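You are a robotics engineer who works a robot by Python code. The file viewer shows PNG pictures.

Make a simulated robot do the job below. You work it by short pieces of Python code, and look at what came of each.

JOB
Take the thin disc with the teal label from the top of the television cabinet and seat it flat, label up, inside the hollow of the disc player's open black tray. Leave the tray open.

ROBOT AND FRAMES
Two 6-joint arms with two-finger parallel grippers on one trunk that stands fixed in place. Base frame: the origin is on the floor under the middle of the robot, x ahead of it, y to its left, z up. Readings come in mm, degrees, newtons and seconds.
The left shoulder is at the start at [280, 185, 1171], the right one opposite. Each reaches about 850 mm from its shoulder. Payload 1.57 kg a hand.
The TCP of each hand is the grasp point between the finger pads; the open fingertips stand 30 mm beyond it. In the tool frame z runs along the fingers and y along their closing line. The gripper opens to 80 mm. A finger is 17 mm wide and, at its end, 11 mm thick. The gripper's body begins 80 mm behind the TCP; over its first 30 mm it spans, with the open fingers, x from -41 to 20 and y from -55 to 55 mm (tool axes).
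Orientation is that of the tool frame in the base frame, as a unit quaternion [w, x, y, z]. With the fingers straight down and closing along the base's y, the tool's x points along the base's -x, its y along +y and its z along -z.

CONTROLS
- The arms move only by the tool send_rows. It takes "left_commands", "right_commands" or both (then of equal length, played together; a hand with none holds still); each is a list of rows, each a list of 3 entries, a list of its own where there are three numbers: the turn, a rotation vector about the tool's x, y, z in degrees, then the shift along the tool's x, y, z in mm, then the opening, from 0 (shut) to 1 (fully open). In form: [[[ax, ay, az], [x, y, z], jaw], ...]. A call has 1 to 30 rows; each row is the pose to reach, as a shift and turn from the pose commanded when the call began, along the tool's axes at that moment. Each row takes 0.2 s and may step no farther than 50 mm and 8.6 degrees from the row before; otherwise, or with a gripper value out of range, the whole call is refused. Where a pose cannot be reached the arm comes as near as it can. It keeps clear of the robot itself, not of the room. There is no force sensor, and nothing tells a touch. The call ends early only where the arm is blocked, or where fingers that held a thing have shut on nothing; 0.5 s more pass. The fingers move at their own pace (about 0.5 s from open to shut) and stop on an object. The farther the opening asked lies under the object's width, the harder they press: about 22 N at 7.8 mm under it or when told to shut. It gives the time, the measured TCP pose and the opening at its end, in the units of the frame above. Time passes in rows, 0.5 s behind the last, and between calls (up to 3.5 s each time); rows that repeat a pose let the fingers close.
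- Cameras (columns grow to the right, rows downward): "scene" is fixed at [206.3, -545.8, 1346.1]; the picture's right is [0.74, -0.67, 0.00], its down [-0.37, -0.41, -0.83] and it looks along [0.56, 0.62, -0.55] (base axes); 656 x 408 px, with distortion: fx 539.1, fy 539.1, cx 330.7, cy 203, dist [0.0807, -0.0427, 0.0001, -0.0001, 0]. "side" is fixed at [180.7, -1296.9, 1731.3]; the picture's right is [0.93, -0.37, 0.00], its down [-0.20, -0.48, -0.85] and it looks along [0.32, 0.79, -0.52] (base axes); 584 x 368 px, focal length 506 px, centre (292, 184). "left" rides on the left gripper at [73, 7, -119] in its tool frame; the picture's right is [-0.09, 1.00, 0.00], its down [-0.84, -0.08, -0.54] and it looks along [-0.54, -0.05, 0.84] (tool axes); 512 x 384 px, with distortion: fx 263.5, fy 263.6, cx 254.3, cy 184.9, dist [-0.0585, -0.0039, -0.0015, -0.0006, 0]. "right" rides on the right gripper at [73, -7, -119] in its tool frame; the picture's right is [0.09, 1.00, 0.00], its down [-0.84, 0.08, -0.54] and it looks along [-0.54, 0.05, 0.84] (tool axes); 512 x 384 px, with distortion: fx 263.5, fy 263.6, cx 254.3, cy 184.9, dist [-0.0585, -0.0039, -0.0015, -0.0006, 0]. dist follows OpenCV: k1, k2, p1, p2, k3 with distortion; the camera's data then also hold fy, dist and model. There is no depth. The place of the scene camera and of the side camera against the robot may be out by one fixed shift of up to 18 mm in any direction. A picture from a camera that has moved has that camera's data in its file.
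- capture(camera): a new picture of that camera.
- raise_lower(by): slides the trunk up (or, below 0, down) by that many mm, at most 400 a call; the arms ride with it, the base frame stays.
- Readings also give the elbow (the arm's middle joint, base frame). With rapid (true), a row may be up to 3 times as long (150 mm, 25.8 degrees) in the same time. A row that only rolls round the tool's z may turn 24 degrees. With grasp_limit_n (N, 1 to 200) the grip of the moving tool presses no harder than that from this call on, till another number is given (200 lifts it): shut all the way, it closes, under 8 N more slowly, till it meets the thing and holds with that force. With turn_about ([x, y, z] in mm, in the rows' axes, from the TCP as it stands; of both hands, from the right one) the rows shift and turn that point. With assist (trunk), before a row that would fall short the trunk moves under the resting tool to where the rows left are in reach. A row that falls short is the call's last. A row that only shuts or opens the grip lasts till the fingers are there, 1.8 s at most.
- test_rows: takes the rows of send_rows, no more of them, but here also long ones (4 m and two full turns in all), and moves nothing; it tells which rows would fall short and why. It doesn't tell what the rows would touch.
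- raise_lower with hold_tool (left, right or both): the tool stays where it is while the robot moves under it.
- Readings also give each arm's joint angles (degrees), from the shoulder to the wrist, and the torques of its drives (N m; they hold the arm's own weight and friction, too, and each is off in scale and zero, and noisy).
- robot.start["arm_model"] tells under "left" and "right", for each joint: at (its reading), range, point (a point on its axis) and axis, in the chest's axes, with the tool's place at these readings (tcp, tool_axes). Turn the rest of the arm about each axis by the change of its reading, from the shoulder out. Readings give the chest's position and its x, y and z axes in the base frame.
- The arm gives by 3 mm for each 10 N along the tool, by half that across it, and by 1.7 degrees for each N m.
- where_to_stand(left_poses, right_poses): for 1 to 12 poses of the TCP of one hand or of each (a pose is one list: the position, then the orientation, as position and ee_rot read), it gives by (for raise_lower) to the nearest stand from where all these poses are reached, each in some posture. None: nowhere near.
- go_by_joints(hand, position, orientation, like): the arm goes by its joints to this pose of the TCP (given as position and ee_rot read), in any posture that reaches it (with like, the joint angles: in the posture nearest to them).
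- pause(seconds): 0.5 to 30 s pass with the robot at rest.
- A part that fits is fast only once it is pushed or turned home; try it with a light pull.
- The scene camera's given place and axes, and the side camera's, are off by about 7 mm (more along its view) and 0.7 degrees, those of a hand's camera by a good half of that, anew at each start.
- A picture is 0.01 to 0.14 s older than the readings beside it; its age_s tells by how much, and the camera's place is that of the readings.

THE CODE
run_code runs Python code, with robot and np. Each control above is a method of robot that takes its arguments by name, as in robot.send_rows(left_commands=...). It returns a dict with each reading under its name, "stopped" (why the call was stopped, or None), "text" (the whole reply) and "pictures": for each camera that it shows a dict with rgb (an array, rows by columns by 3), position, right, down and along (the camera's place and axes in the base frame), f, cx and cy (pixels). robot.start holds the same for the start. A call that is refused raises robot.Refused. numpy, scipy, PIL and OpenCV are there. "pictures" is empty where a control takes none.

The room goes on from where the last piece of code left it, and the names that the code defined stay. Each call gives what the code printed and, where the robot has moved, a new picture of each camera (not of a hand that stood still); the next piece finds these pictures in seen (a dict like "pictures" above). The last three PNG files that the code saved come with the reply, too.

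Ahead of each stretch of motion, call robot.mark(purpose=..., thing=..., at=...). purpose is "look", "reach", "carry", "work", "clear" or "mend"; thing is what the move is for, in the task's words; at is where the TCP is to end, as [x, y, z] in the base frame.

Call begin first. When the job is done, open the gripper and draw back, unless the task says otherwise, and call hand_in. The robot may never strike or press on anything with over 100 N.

Request:
begin()

```text
The code runs in /workdir/runs/start0.
t: 0.0
left_position: [567.5, 221.4, 1074.4]
left_ee_rot: [0.0, -0.001, 1.0, 0.0]
left_gripper_width: 79.9
left_joint angles: [7.2, 6.1, 0.0, 132.4, 0.0, 41.5, -7.2]
left_joint torques: [-0.04, -6.95, 0.02, -4.3, 0.05, 0.03, -0.02]
left_elbow: [348.1, 194.2, 1492.9]
right_position: [512.4, -315.1, 1150.1]
right_ee_rot: [0.0, 0.001, 1.0, 0.0]
right_gripper_width: 80.2
right_joint angles: [29.2, -6.0, 0.0, 128.5, 0.0, 57.5, -29.2]
right_joint torques: [0.0, -5.57, 0.35, -6.35, 0.01, -0.02, 0.02]
right_elbow: [280.6, -184.9, 1501.9]
trunk travel left (down, up): [-766.0, 224.0]
chest position: [280.1, -0.3, 1170.7]
chest axes: [[1.0, 0.0, -0.0001], [0.0, 1.0, 0.0], [0.0001, 0.0, 1.0]]
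at 0 s; pictures: scene, right, left, side
```

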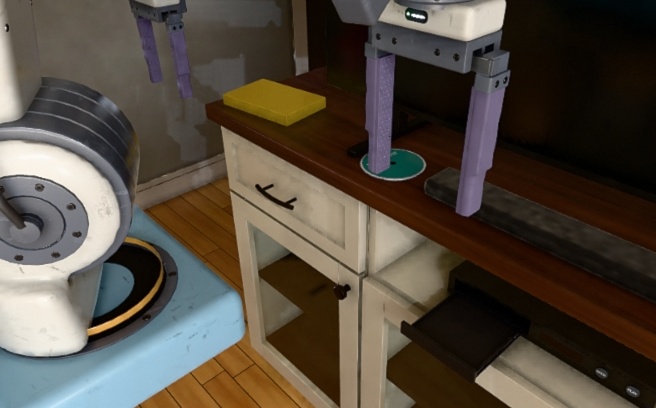

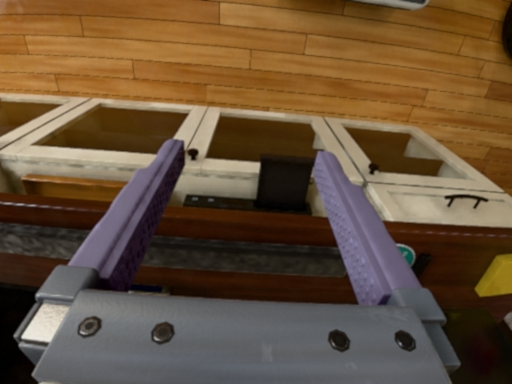

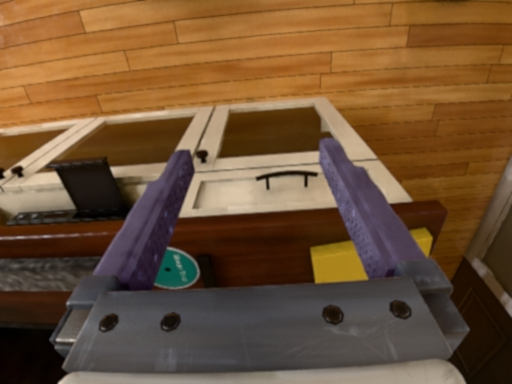

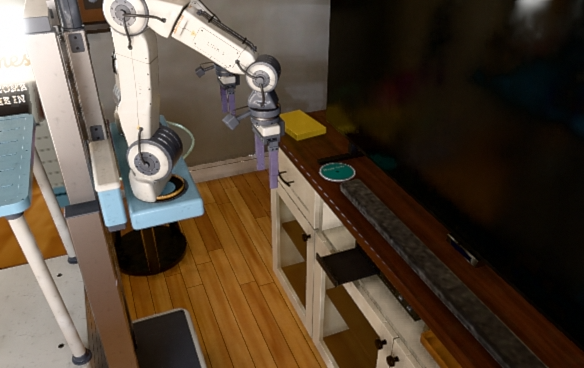

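```python
import cv2, json
from PIL import Image
S=robot.start
print(S.keys())
print(S['text'])
print(S['arm_model'])
for k,p in S['pictures'].items():
    print(k,{a:b for a,b in p.items() if a!='rgb'})
def crop(p,box,s,name):
    im=Image.fromarray(p['rgb']).crop(box)
    im=im.resize((im.width*s,im.height*s),Image.BICUBIC); im.save(name)
P0=S['pictures']
crop(P0['scene'],(330,100,490,220),6,'a.png')
crop(P0['scene'],(380,240,656,408),4,'b.png')
crop(P0['side'],(280,130,440,310),5,'c.png')
```

```text
dict_keys(['stopped', 'text', 't', 'left_position', 'left_ee_rot', 'left_gripper_width', 'left_joint angles', 'left_joint torques', 'left_elbow', 'right_position', 'right_ee_rot', 'right_gripper_width', 'right_joint angles', 'right_joint torques', 'right_elbow', 'trunk travel left (down, up)', 'chest position', 'chest axes', 'pictures', 'arm_model'])
t: 0.0
left_position: [567.5, 221.4, 1074.4]
left_ee_rot: [0.0, -0.001, 1.0, 0.0]
left_gripper_width: 79.9
left_joint angles: [7.2, 6.1, 0.0, 132.4, 0.0, 41.5, -7.2]
left_joint torques: [-0.04, -6.95, 0.02, -4.3, 0.05, 0.03, -0.02]
left_elbow: [348.1, 194.2, 1492.9]
right_position: [512.4, -315.1, 1150.1]
right_ee_rot: [0.0, 0.001, 1.0, 0.0]
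right_gripper_width: 80.2
right_joint angles: [29.2, -6.0, 0.0, 128.5, 0.0, 57.5, -29.2]
right_joint torques: [0.0, -5.57, 0.35, -6.35, 0.01, -0.02, 0.02]
right_elbow: [280.6, -184.9, 1501.9]
trunk travel left (down, up): [-766.0, 224.0]
chest position: [280.1, -0.3, 1170.7]
chest axes: [[1.0, 0.0, -0.0001], [0.0, 1.0, 0.0], [0.0001, 0.0, 1.0]]
{'left': {'at': [7.22, 6.06, 0.0, 132.41, 0.0, 41.52, -7.23], 'range': [[-112.0, 112.0], [-18.0, 155.0], [0.0, 0.0], [2.0, 147.0], [-164.0, 164.0], [-115.0, 115.0], [-172.0, 172.0]], 'point': [[-0.1, 185.0, -99.9], [-0.1, 185.0, 0.1], [10.2, 186.3, 98.1], [69.3, 193.8, 323.1], [157.0, 204.9, 276.9], [287.4, 221.4, 128.6], [287.4, 221.4, 58.6]], 'axis': [[-0.0001, 0.0, 1.0], [-0.1257, 0.9921, 0.0], [0.0, 0.0, 0.0], [-0.1257, 0.9921, 0.0], [-0.6579, -0.0834, 0.7485], [-0.1258, 0.9921, -0.0001], [-0.0003, 0.0, 1.0]], 'slides': [False, False, False, False, False, False, False], 'tcp': [287.4, 221.4, -96.4], 'tool_axes': [[-1.0, 0.0001, -0.0003], [0.0001, 1.0, 0.0], [0.0003, 0.0, -1.0]]}, 'right': {'at': [29.19, -6.04, 0.0, 128.51, 0.0, 57.52, -29.19], 'range': [[-112.0, 112.0], [-18.0, 155.0], [0.0, 0.0], [2.0, 147.0], [-164.0, 164.0], [-115.0, 115.0], [-172.0, 172.0]], 'point': [[-0.1, -185.0, -99.9], [-0.1, -185.0, 0.1], [-9.1, -179.9, 98.2], [0.5, -185.3, 330.6], [85.8, -233.0, 310.5], [231.8, -314.5, 204.2], [231.8, -314.5, 134.2]], 'axis': [[0.0001, 0.0, -1.0], [0.4877, 0.873, 0.0], [0.0, 0.0, 0.0], [0.4877, 0.873, 0.0], [0.7366, -0.4115, -0.5368], [0.4877, 0.873, 0.0], [0.0002, -0.0001, -1.0]], 'slides': [False, False, False, False, False, False, False], 'tcp': [231.8, -314.6, -20.8], 'tool_axes': [[-1.0, -0.0001, -0.0002], [-0.0001, 1.0, -0.0001], [0.0002, -0.0001, -1.0]]}}
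scene {'position': array([ 206.3, -545.8, 1346.1]), 'right': array([ 0.7423, -0.6701,  0.    ]), 'down': array([-0.3713, -0.4113, -0.8324]), 'along': array([ 0.5578,  0.6179, -0.5541]), 'f': 539.1, 'cx': 330.7, 'cy': 203.0, 'fy': 539.1, 'dist': array([ 0.0807, -0.0427,  0.0001, -0.0001,  0.    ]), 'model': 'radial', 'age_s': 0.061}
right {'position': array([ 437.2, -320.9, 1269.4]), 'right': array([-0.0921,  0.9957,  0.001 ]), 'down': array([0.8367, 0.0768, 0.5422]), 'along': array([ 0.5398,  0.0508, -0.8403]), 'f': 263.5, 'cx': 254.3, 'cy': 184.9, 'fy': 263.6, 'dist': array([-0.0585, -0.0039, -0.0015, -0.0006,  0.    ]), 'model': 'radial', 'age_s': 0.026}
left {'position': array([ 496.2,  228.6, 1193.2]), 'right': array([ 9.280e-02,  9.956e-01, -3.000e-04]), 'down': array([ 0.8373, -0.0779,  0.5411]), 'along': array([ 0.5388, -0.0505, -0.8409]), 'f': 263.5, 'cx': 254.3, 'cy': 184.9, 'fy': 263.6, 'dist': array([-0.0585, -0.0039, -0.0015, -0.0006,  0.    ]), 'model': 'radial', 'age_s': 0.022}
side {'position': array([  180.7, -1296.9,  1731.3]), 'right': array([ 0.9272, -0.3746,  0.    ]), 'down': array([-0.1958, -0.4847, -0.8525]), 'along': array([ 0.3193,  0.7904, -0.5228]), 'f': 505.5, 'cx': 292.0, 'cy': 184.0, 'age_s': 0.057}
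at 0 s; pictures: a.png, b.png, c.png
```

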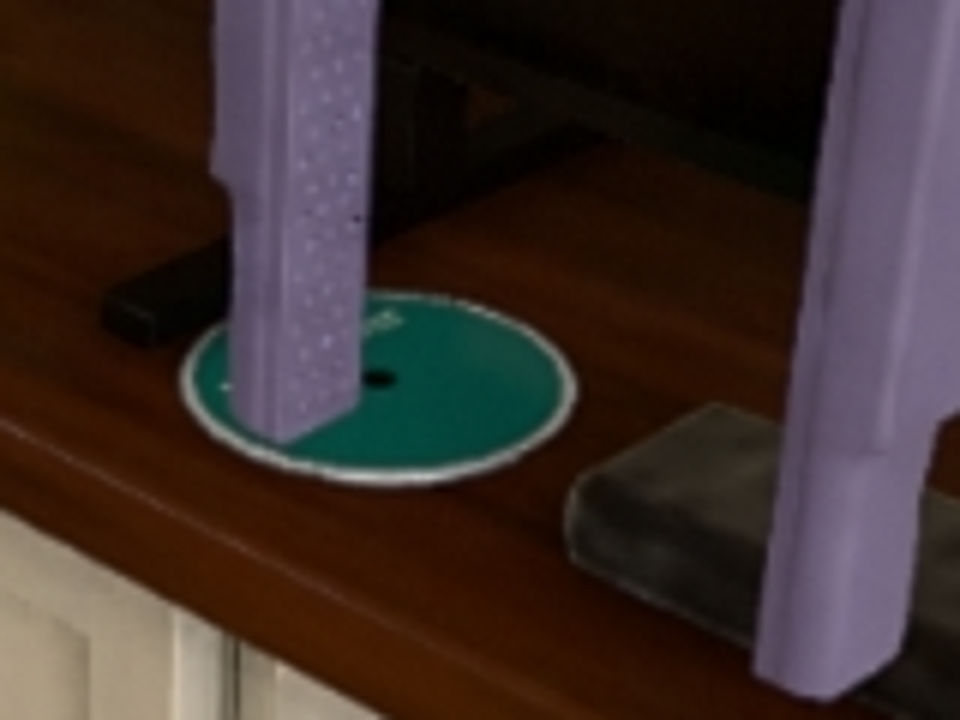

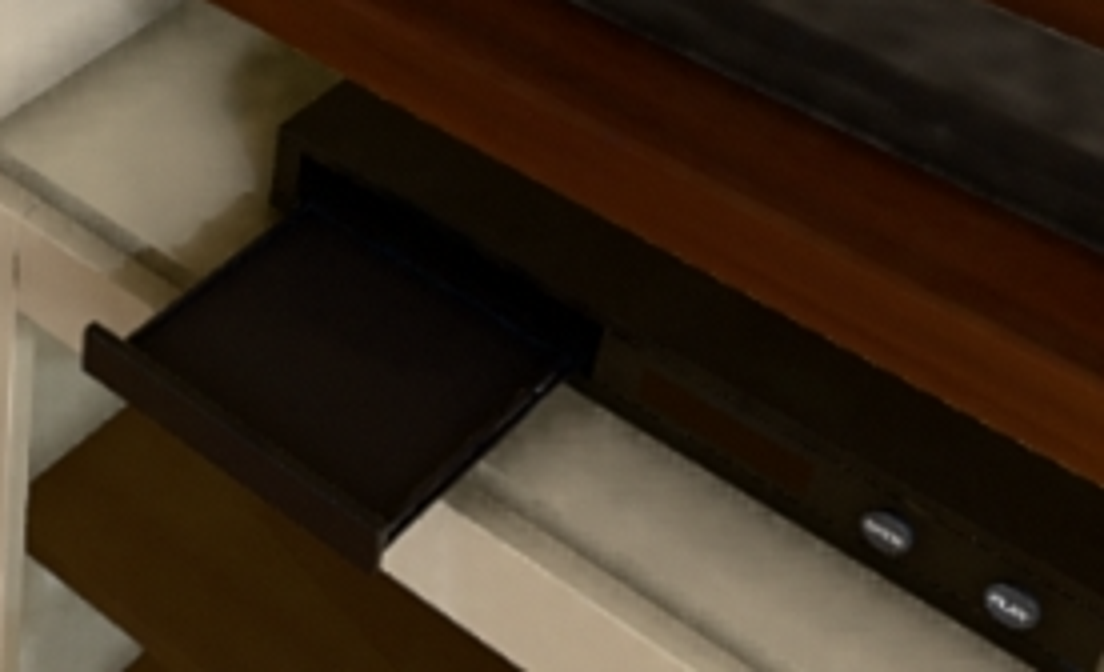

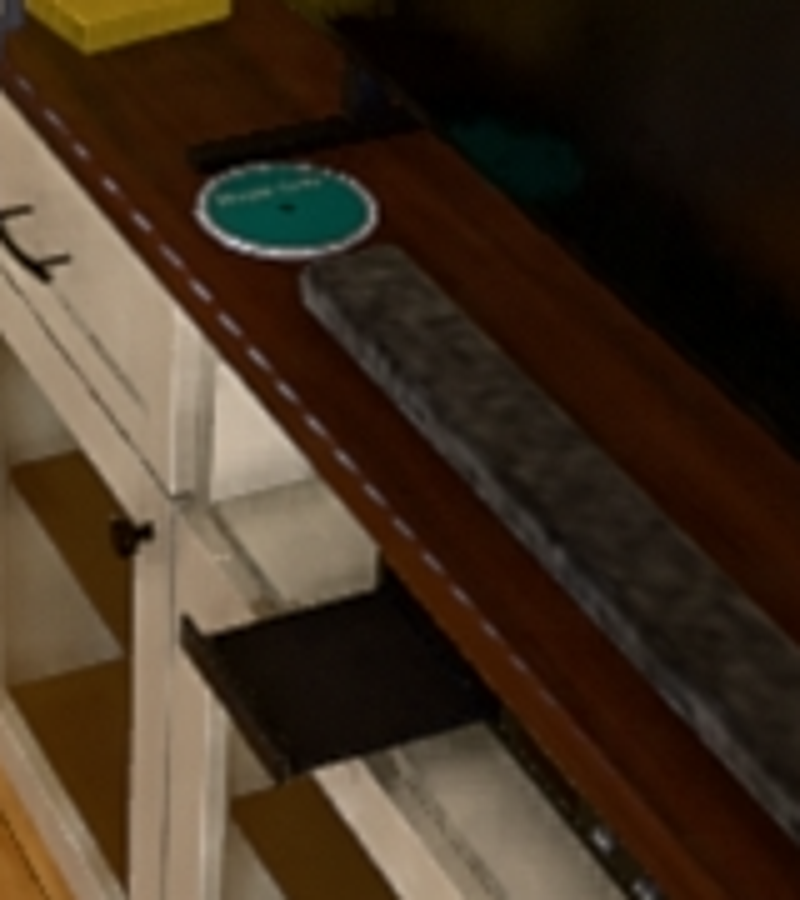

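```python
def crop(p,box,s,name,gamma=1.0):
    a=p['rgb'].astype(float)/255
    a=(a**gamma*255).clip(0,255).astype(np.uint8)
    im=Image.fromarray(a).crop(box)
    im=im.resize((im.width*s,im.height*s),Image.BICUBIC); im.save(name)
crop(P0['left'],(0,130,250,310),5,'a.png',0.6)
crop(P0['right'],(230,130,450,300),5,'b.png',0.6)
crop(P0['scene'],(390,260,550,400),7,'c.png',0.45)
```

```text
at 0 s; pictures: a.png, b.png, c.png
```

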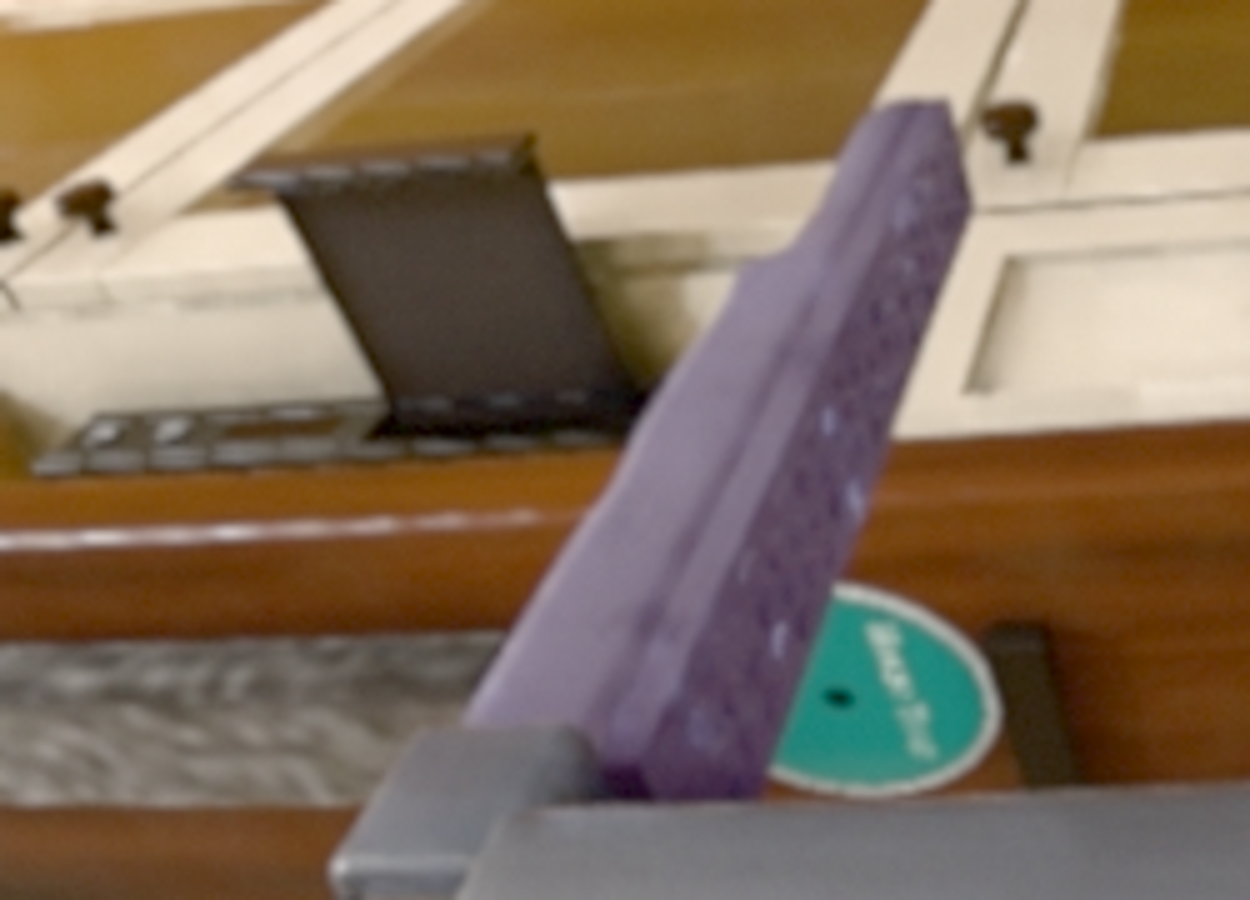

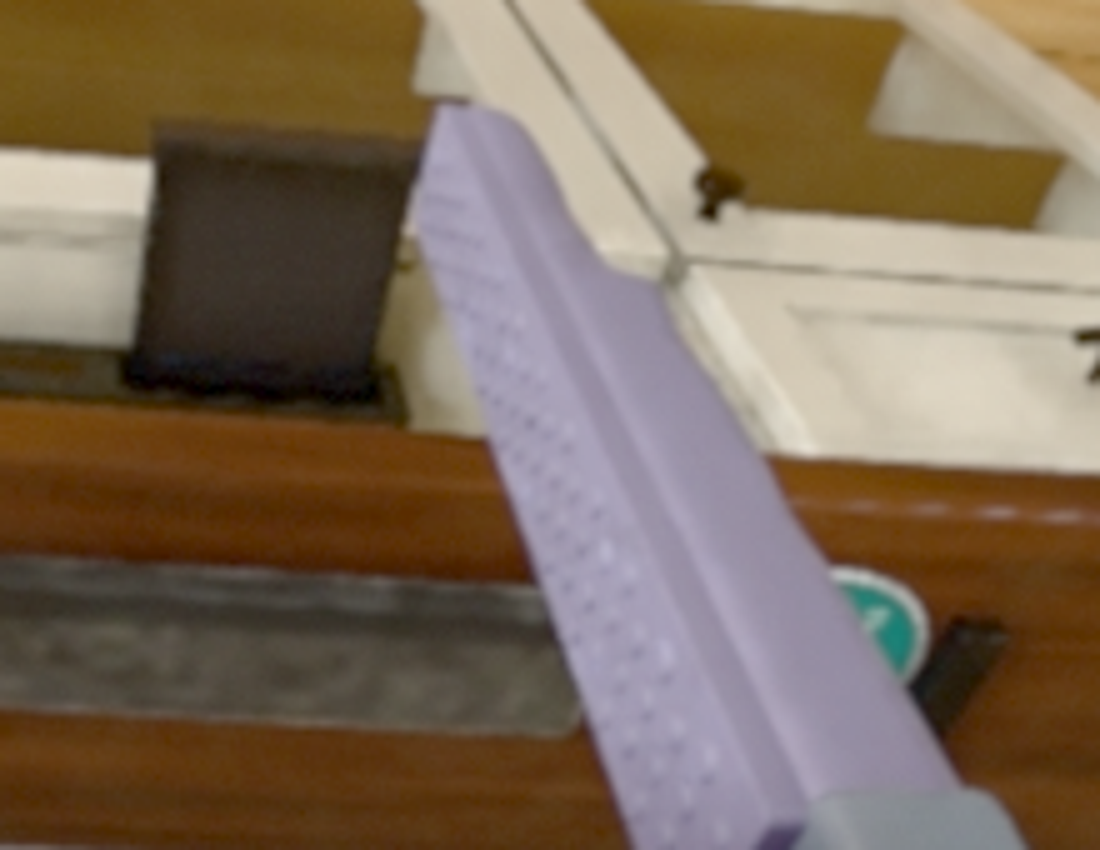

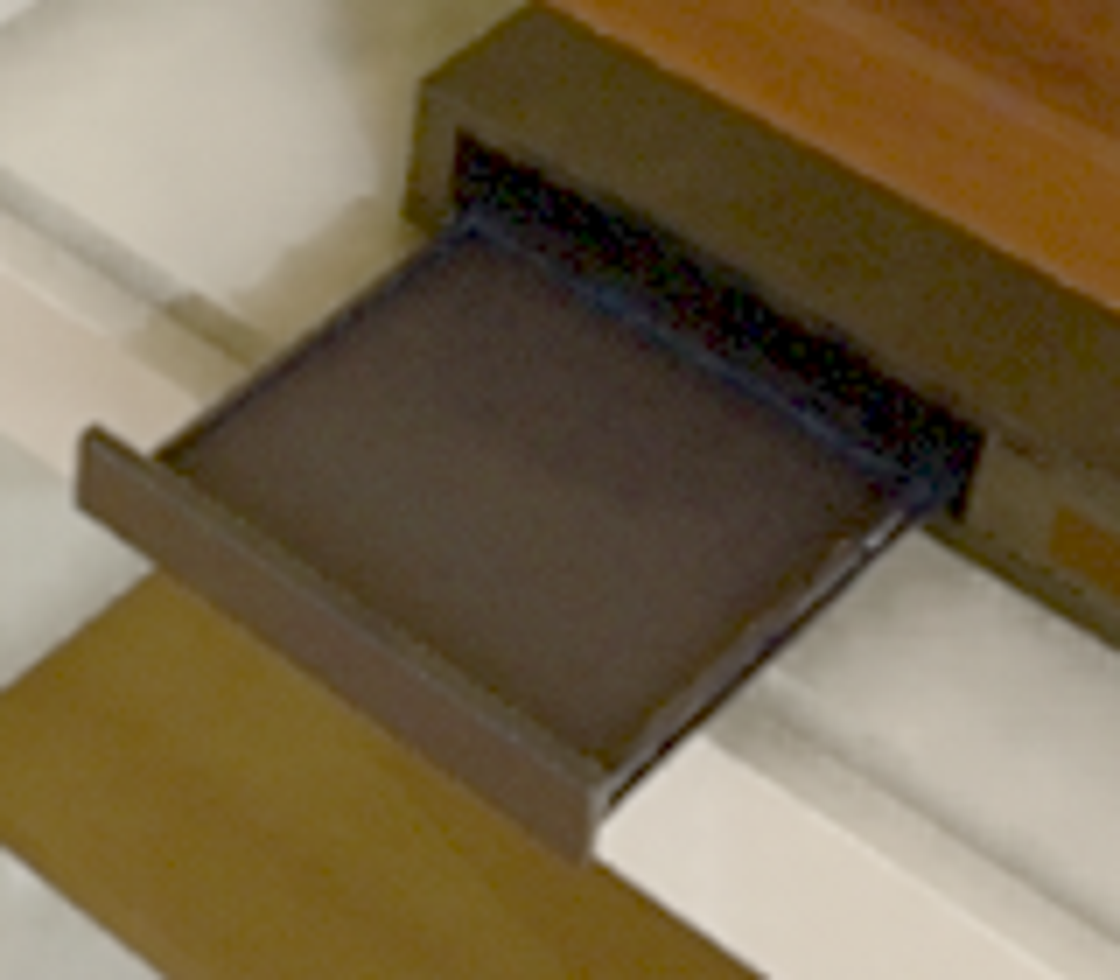

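```python
from scipy.spatial.transform import Rotation as Rot
from scipy.optimize import least_squares
def K(p): return np.array([[p['f'],0,p['cx']],[0,p.get('fy',p['f']),p['cy']],[0,0,1.]])
def D(p): return np.array(p.get('dist',np.zeros(5)),float)
def Rc(p): return np.array([p['right'],p['down'],p['along']]).T
def ray(p,uv):
    n=cv2.undistortPoints(np.array([[uv]],float),K(p),D(p))[0,0]
    d=Rc(p)@np.array([n[0],n[1],1]); return np.array(p['position'],float),d/np.linalg.norm(d)
def proj(p,X):
    X=np.atleast_2d(np.array(X,float)); c=(X-p['position'])@Rc(p)
    return cv2.projectPoints(c,np.zeros(3),np.zeros(3),K(p),D(p))[0][:,0]
def tri(obs):
    A=np.zeros((3,3));b=np.zeros(3)
    for p,uv in obs:
        o,d=ray(p,uv);M=np.eye(3)-np.outer(d,d);A+=M;b+=M@o
    X=np.linalg.solve(A,b)
    return X.round(1),[ (proj(p,X)[0]-uv).round(1).tolist() for p,uv in obs]
def onz(p,uv,z):
    o,d=ray(p,uv);return o+d*(z-o[2])/d[2]
def c(box,s,u,v): return (box[0]+u/s-0.5,box[1]+v/s-0.5)
sc,sd,L,R=P0['scene'],P0['side'],P0['left'],P0['right']
pts={
'disc':[(sc,c((330,100),6,379,379)),(sd,c((280,130),5,288,208)),(L,c((0,130),5,838,697))],
'knob':[(sc,(340.5,292)),(sd,c((280,130),5,124,538)),(L,c((0,130),5,1010,120)),(R,c((230,130),5,720,186))],
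'trayFL_top':[(sc,c((390,260),7,92,428)),(sd,c((280,130),5,187,617)),(L,c((0,130),5,522,153))],
'trayFR_top':[(sc,c((390,260),7,597,792)),(sd,c((280,130),5,282,759)),(L,c((0,130),5,230,183)),(R,c((230,130),5,155,140))],
'trayBR':[(sc,c((390,260),7,940,490)),(L,c((0,130),5,388,410)),(R,c((230,130),5,136,362))],
'trayBL':[(sc,c((390,260),7,470,210)),(L,c((0,130),5,635,395)),(R,c((230,130),5,372,380))],
'foot':[(sc,c((330,100),6,130,300)),(sd,c((280,130),5,193,150)),(L,c((0,130),5,1020,640)),(R,c((230,130),5,980,632))],
}
for k,o in pts.items(): print(k,*tri(o))
```

```text
disc [879.6  26.7 862.4] [[0.9, -4.5], [-0.5, 1.9], [0.3, -1.2]]
knob [780.   65.7 580.7] [[-2.0, -5.9], [-0.1, 1.8], [0.1, -0.2], [-2.1, -0.8]]
trayFL_top [ 735.6 -137.   673.4] [[-2.0, -2.7], [-0.4, 2.0], [-0.6, 1.5]]
trayFR_top [ 734.  -281.1  676.7] [[-3.1, -3.5], [-0.2, 1.2], [0.2, 1.0], [-1.5, -0.6]]
trayBR [ 880.9 -278.3  661.2] [[-2.5, -2.2], [0.8, 1.0], [-2.1, -1.3]]
trayBL [ 883.5 -140.7  657.2] [[-1.7, -3.1], [0.8, 0.5], [-2.3, -1.6]]
foot [845.6 105.5 872.4] [[-0.3, -5.1], [-0.1, 2.3], [0.0, -0.2], [-0.3, -0.7]]
at 0 s; pictures: none, as the robot has not moved
```

```python
def q2R(q): return Rot.from_quat([q[1],q[2],q[3],q[0]]).as_matrix()
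def R2q(M):
    q=Rot.from_matrix(M).as_quat(); return [q[3],q[0],q[1],q[2]]
def pose(r,h): return np.array(r[h+'_position'],float),q2R(r[h+'_ee_rot']),r[h+'_gripper_width']
def fingerlines(r,h):
    t,M,w=pose(r,h);out=[]
    for s in(1,-1):
        cs=[(-8.5,s*w/2),(8.5,s*w/2),(8.5,s*(w/2+11)),(-8.5,s*(w/2+11))]
        out.append([t+M@np.array([x,y,30]) for x,y in cs+cs[:1]])
        for x,y in cs: out.append([t+M@np.array([x,y,z]) for z in (30,15,0)])
    return out
def view(p,box,s,name=None,lines=(),gamma=1.0,grid=10,col=(0,255,0)):
    a=((p['rgb']/255.)**gamma*255).astype(np.uint8)
    im=Image.fromarray(a).crop(box); im=np.array(im.resize((im.width*s,im.height*s),Image.BICUBIC))
    for l in lines:
        uv=(proj(p,l)+0.5-np.array(box[:2]))*s-0.5
        if len(uv)==1: cv2.circle(im,tuple(int(x) for x in uv[0]),3,col,1)
        else: cv2.polylines(im,[(uv*16).astype(np.int32)],False,col,1,cv2.LINE_AA,4)
    if grid:
        for u in range(-(-box[0]//grid)*grid,box[2],grid):
            x=int((u+.5-box[0])*s);cv2.line(im,(x,0),(x,6),(255,255,0),1);cv2.putText(im,str(u),(x-12,18),0,0.35,(255,255,0),1)
        for v in range(-(-box[1]//grid)*grid,box[3],grid):
            y=int((v+.5-box[1])*s);cv2.line(im,(0,y),(6,y),(255,255,0),1);cv2.putText(im,str(v),(8,y+4),0,0.35,(255,255,0),1)
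    if name: Image.fromarray(im).save(name)
    return im
FL=fingerlines(S,'left')+fingerlines(S,'right')
view(sc,(350,110,510,230),7,'a.png',FL,0.7)
im1=view(sc,(130,40,210,110),8,None,FL,0.7); im2=view(sd,(210,95,290,195),8,None,FL,0.7)
Image.fromarray(np.hstack([np.pad(im1,((0,240),(0,0),(0,0))),im2])).save('b.png')
Image.fromarray(np.vstack([view(L,(140,125,370,205),6,None,fingerlines(S,'left'),0.8),view(R,(140,125,370,205),6,None,fingerlines(S,'right'),0.8)])).save('c.png')
```

```text
at 0 s; pictures: a.png, b.png, c.png
```

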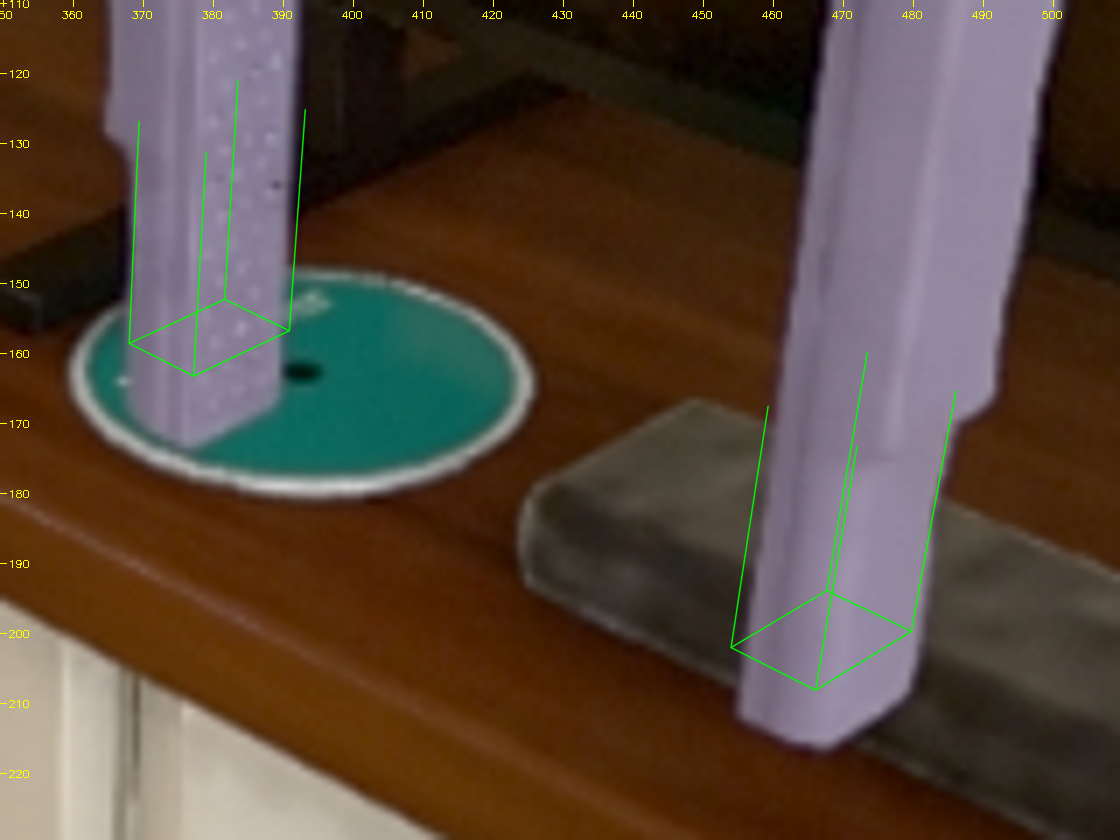

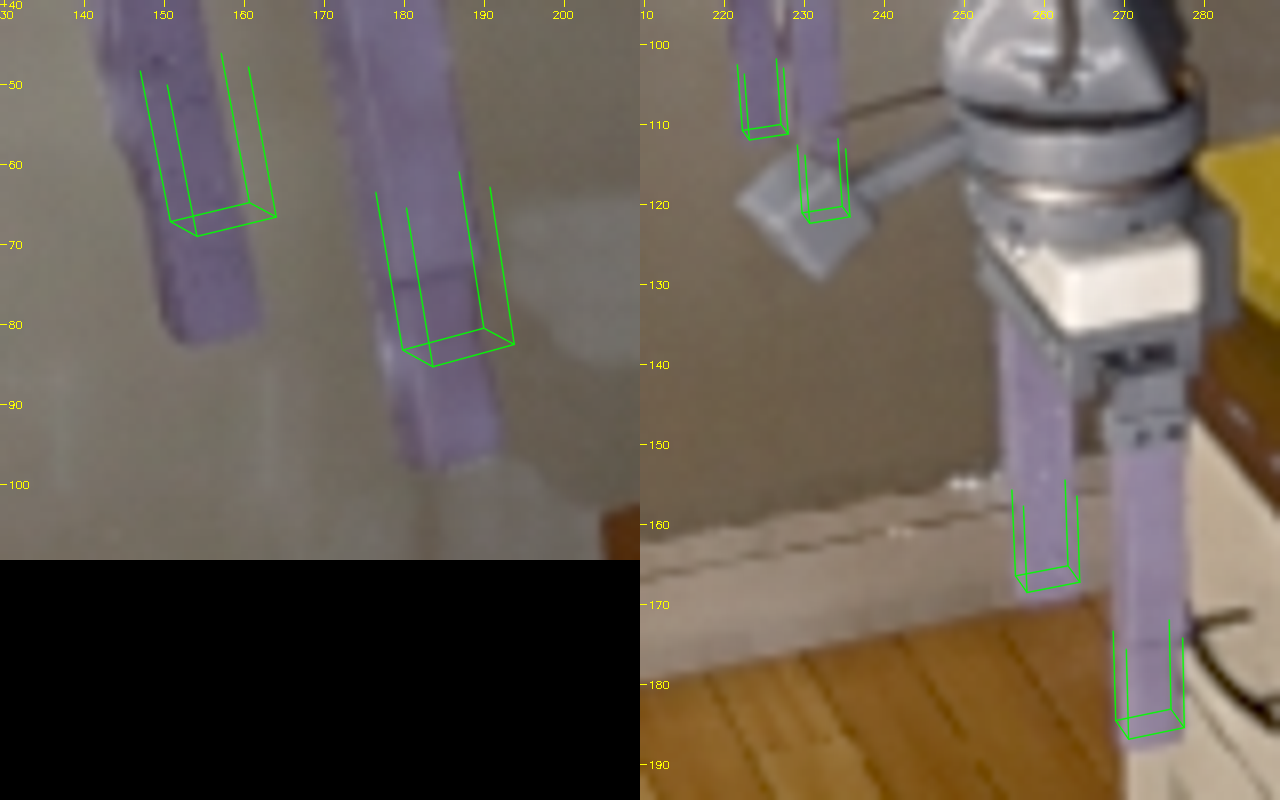

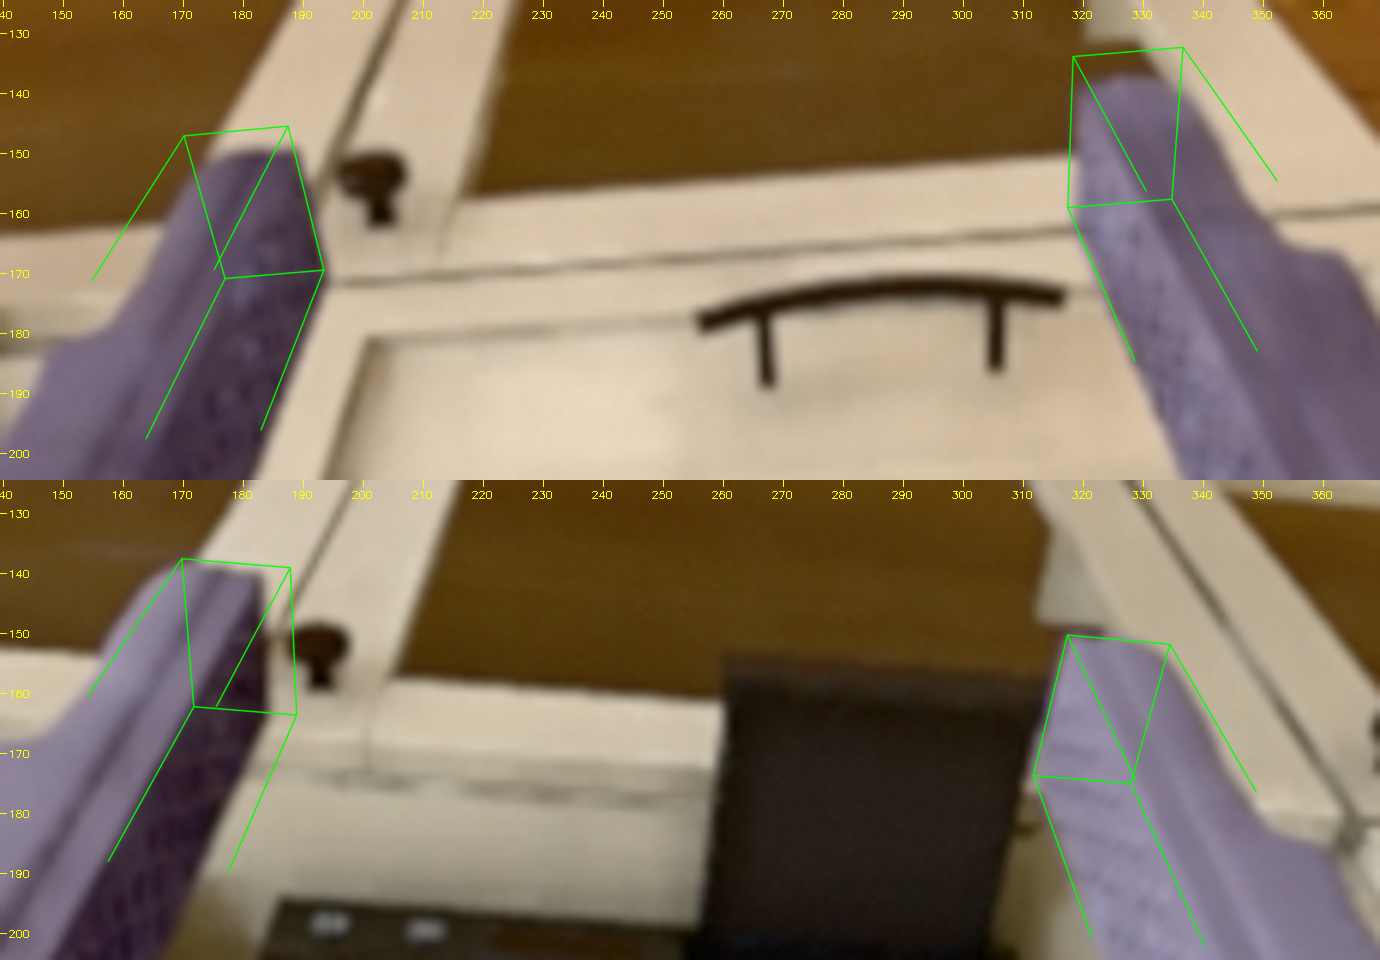

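```python
view(sc,(195,70,385,310),5,'a.png',gamma=0.7)
view(L,(180,85,460,295),5,'b.png',gamma=0.7)
view(R,(310,105,512,305),5,'c.png',gamma=0.7);
```

```text
at 0 s; pictures: a.png, b.png, c.png
```

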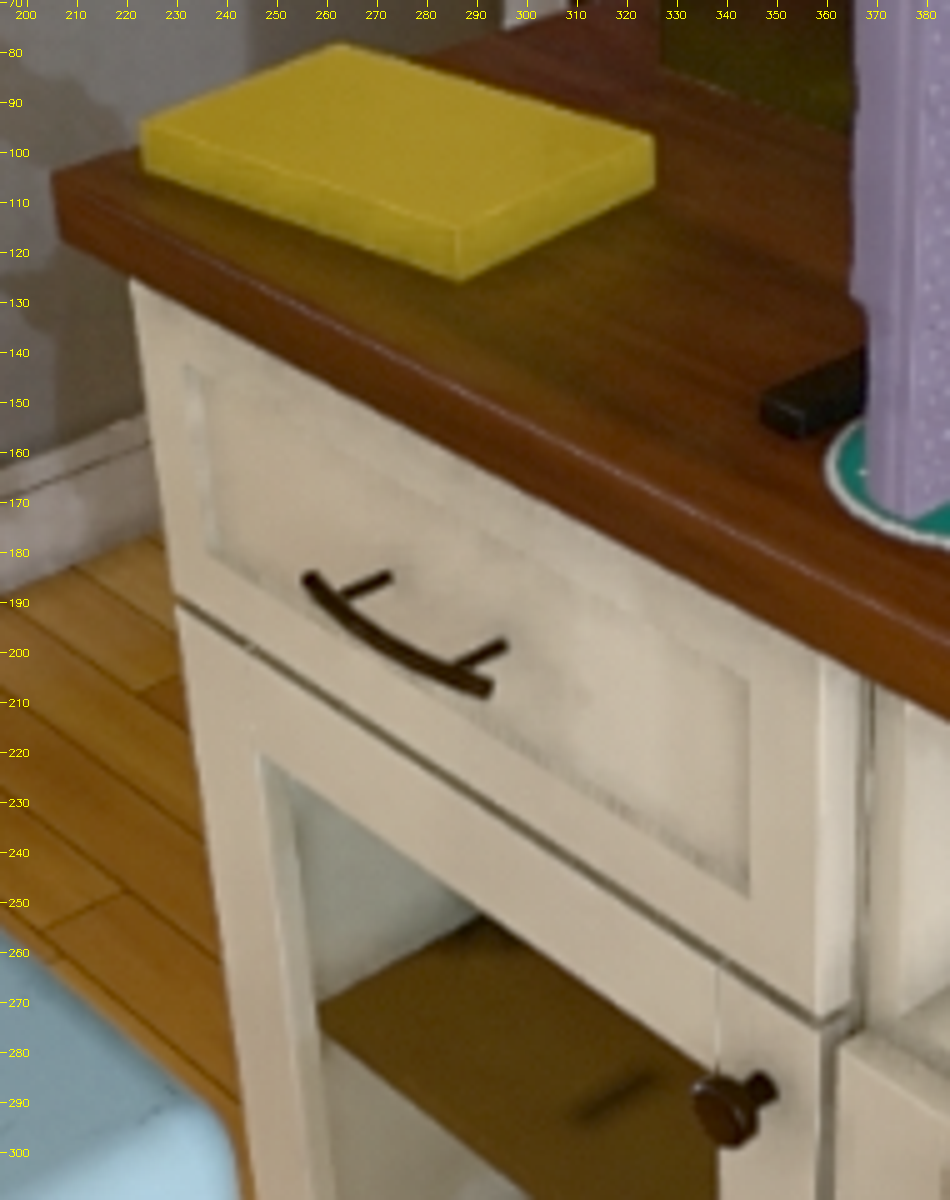

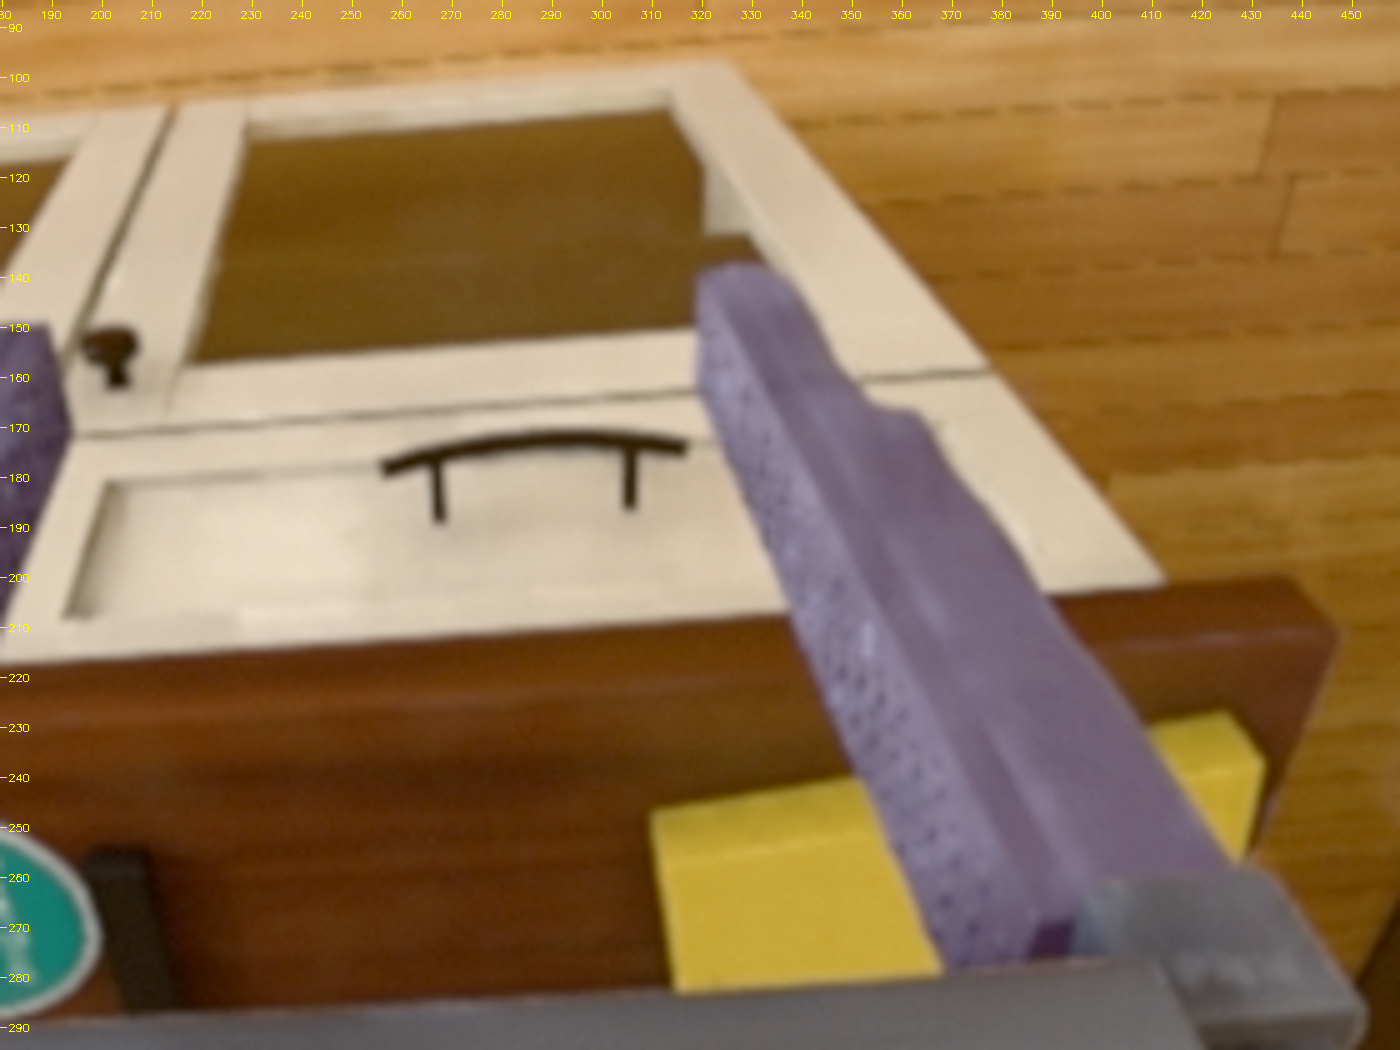

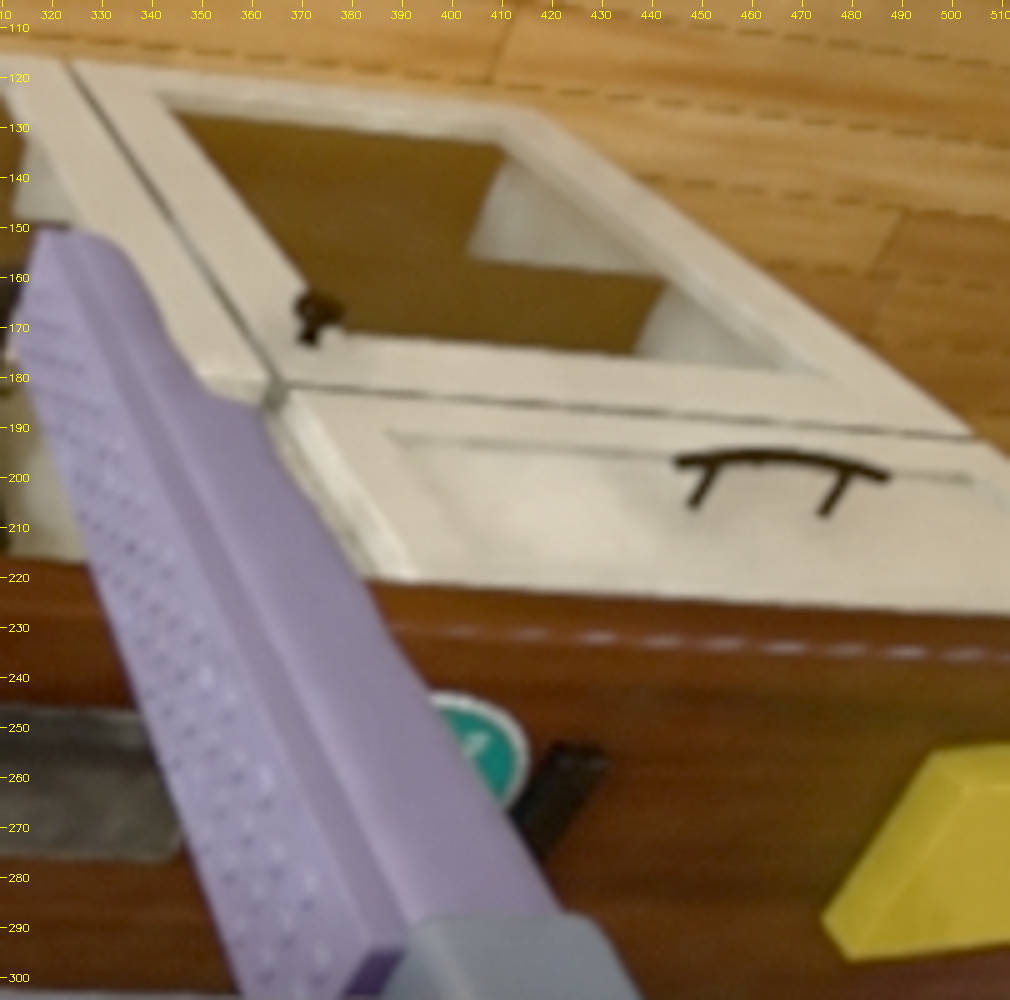

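```python
view(sd,(260,100,400,260),6,'a.png',gamma=0.6)
view(sd,(290,225,440,368),7,'b.png',gamma=0.6)
view(sc,(530,310,656,408),6,'c.png',gamma=0.6);
```

```text
at 0 s; pictures: a.png, b.png, c.png
```

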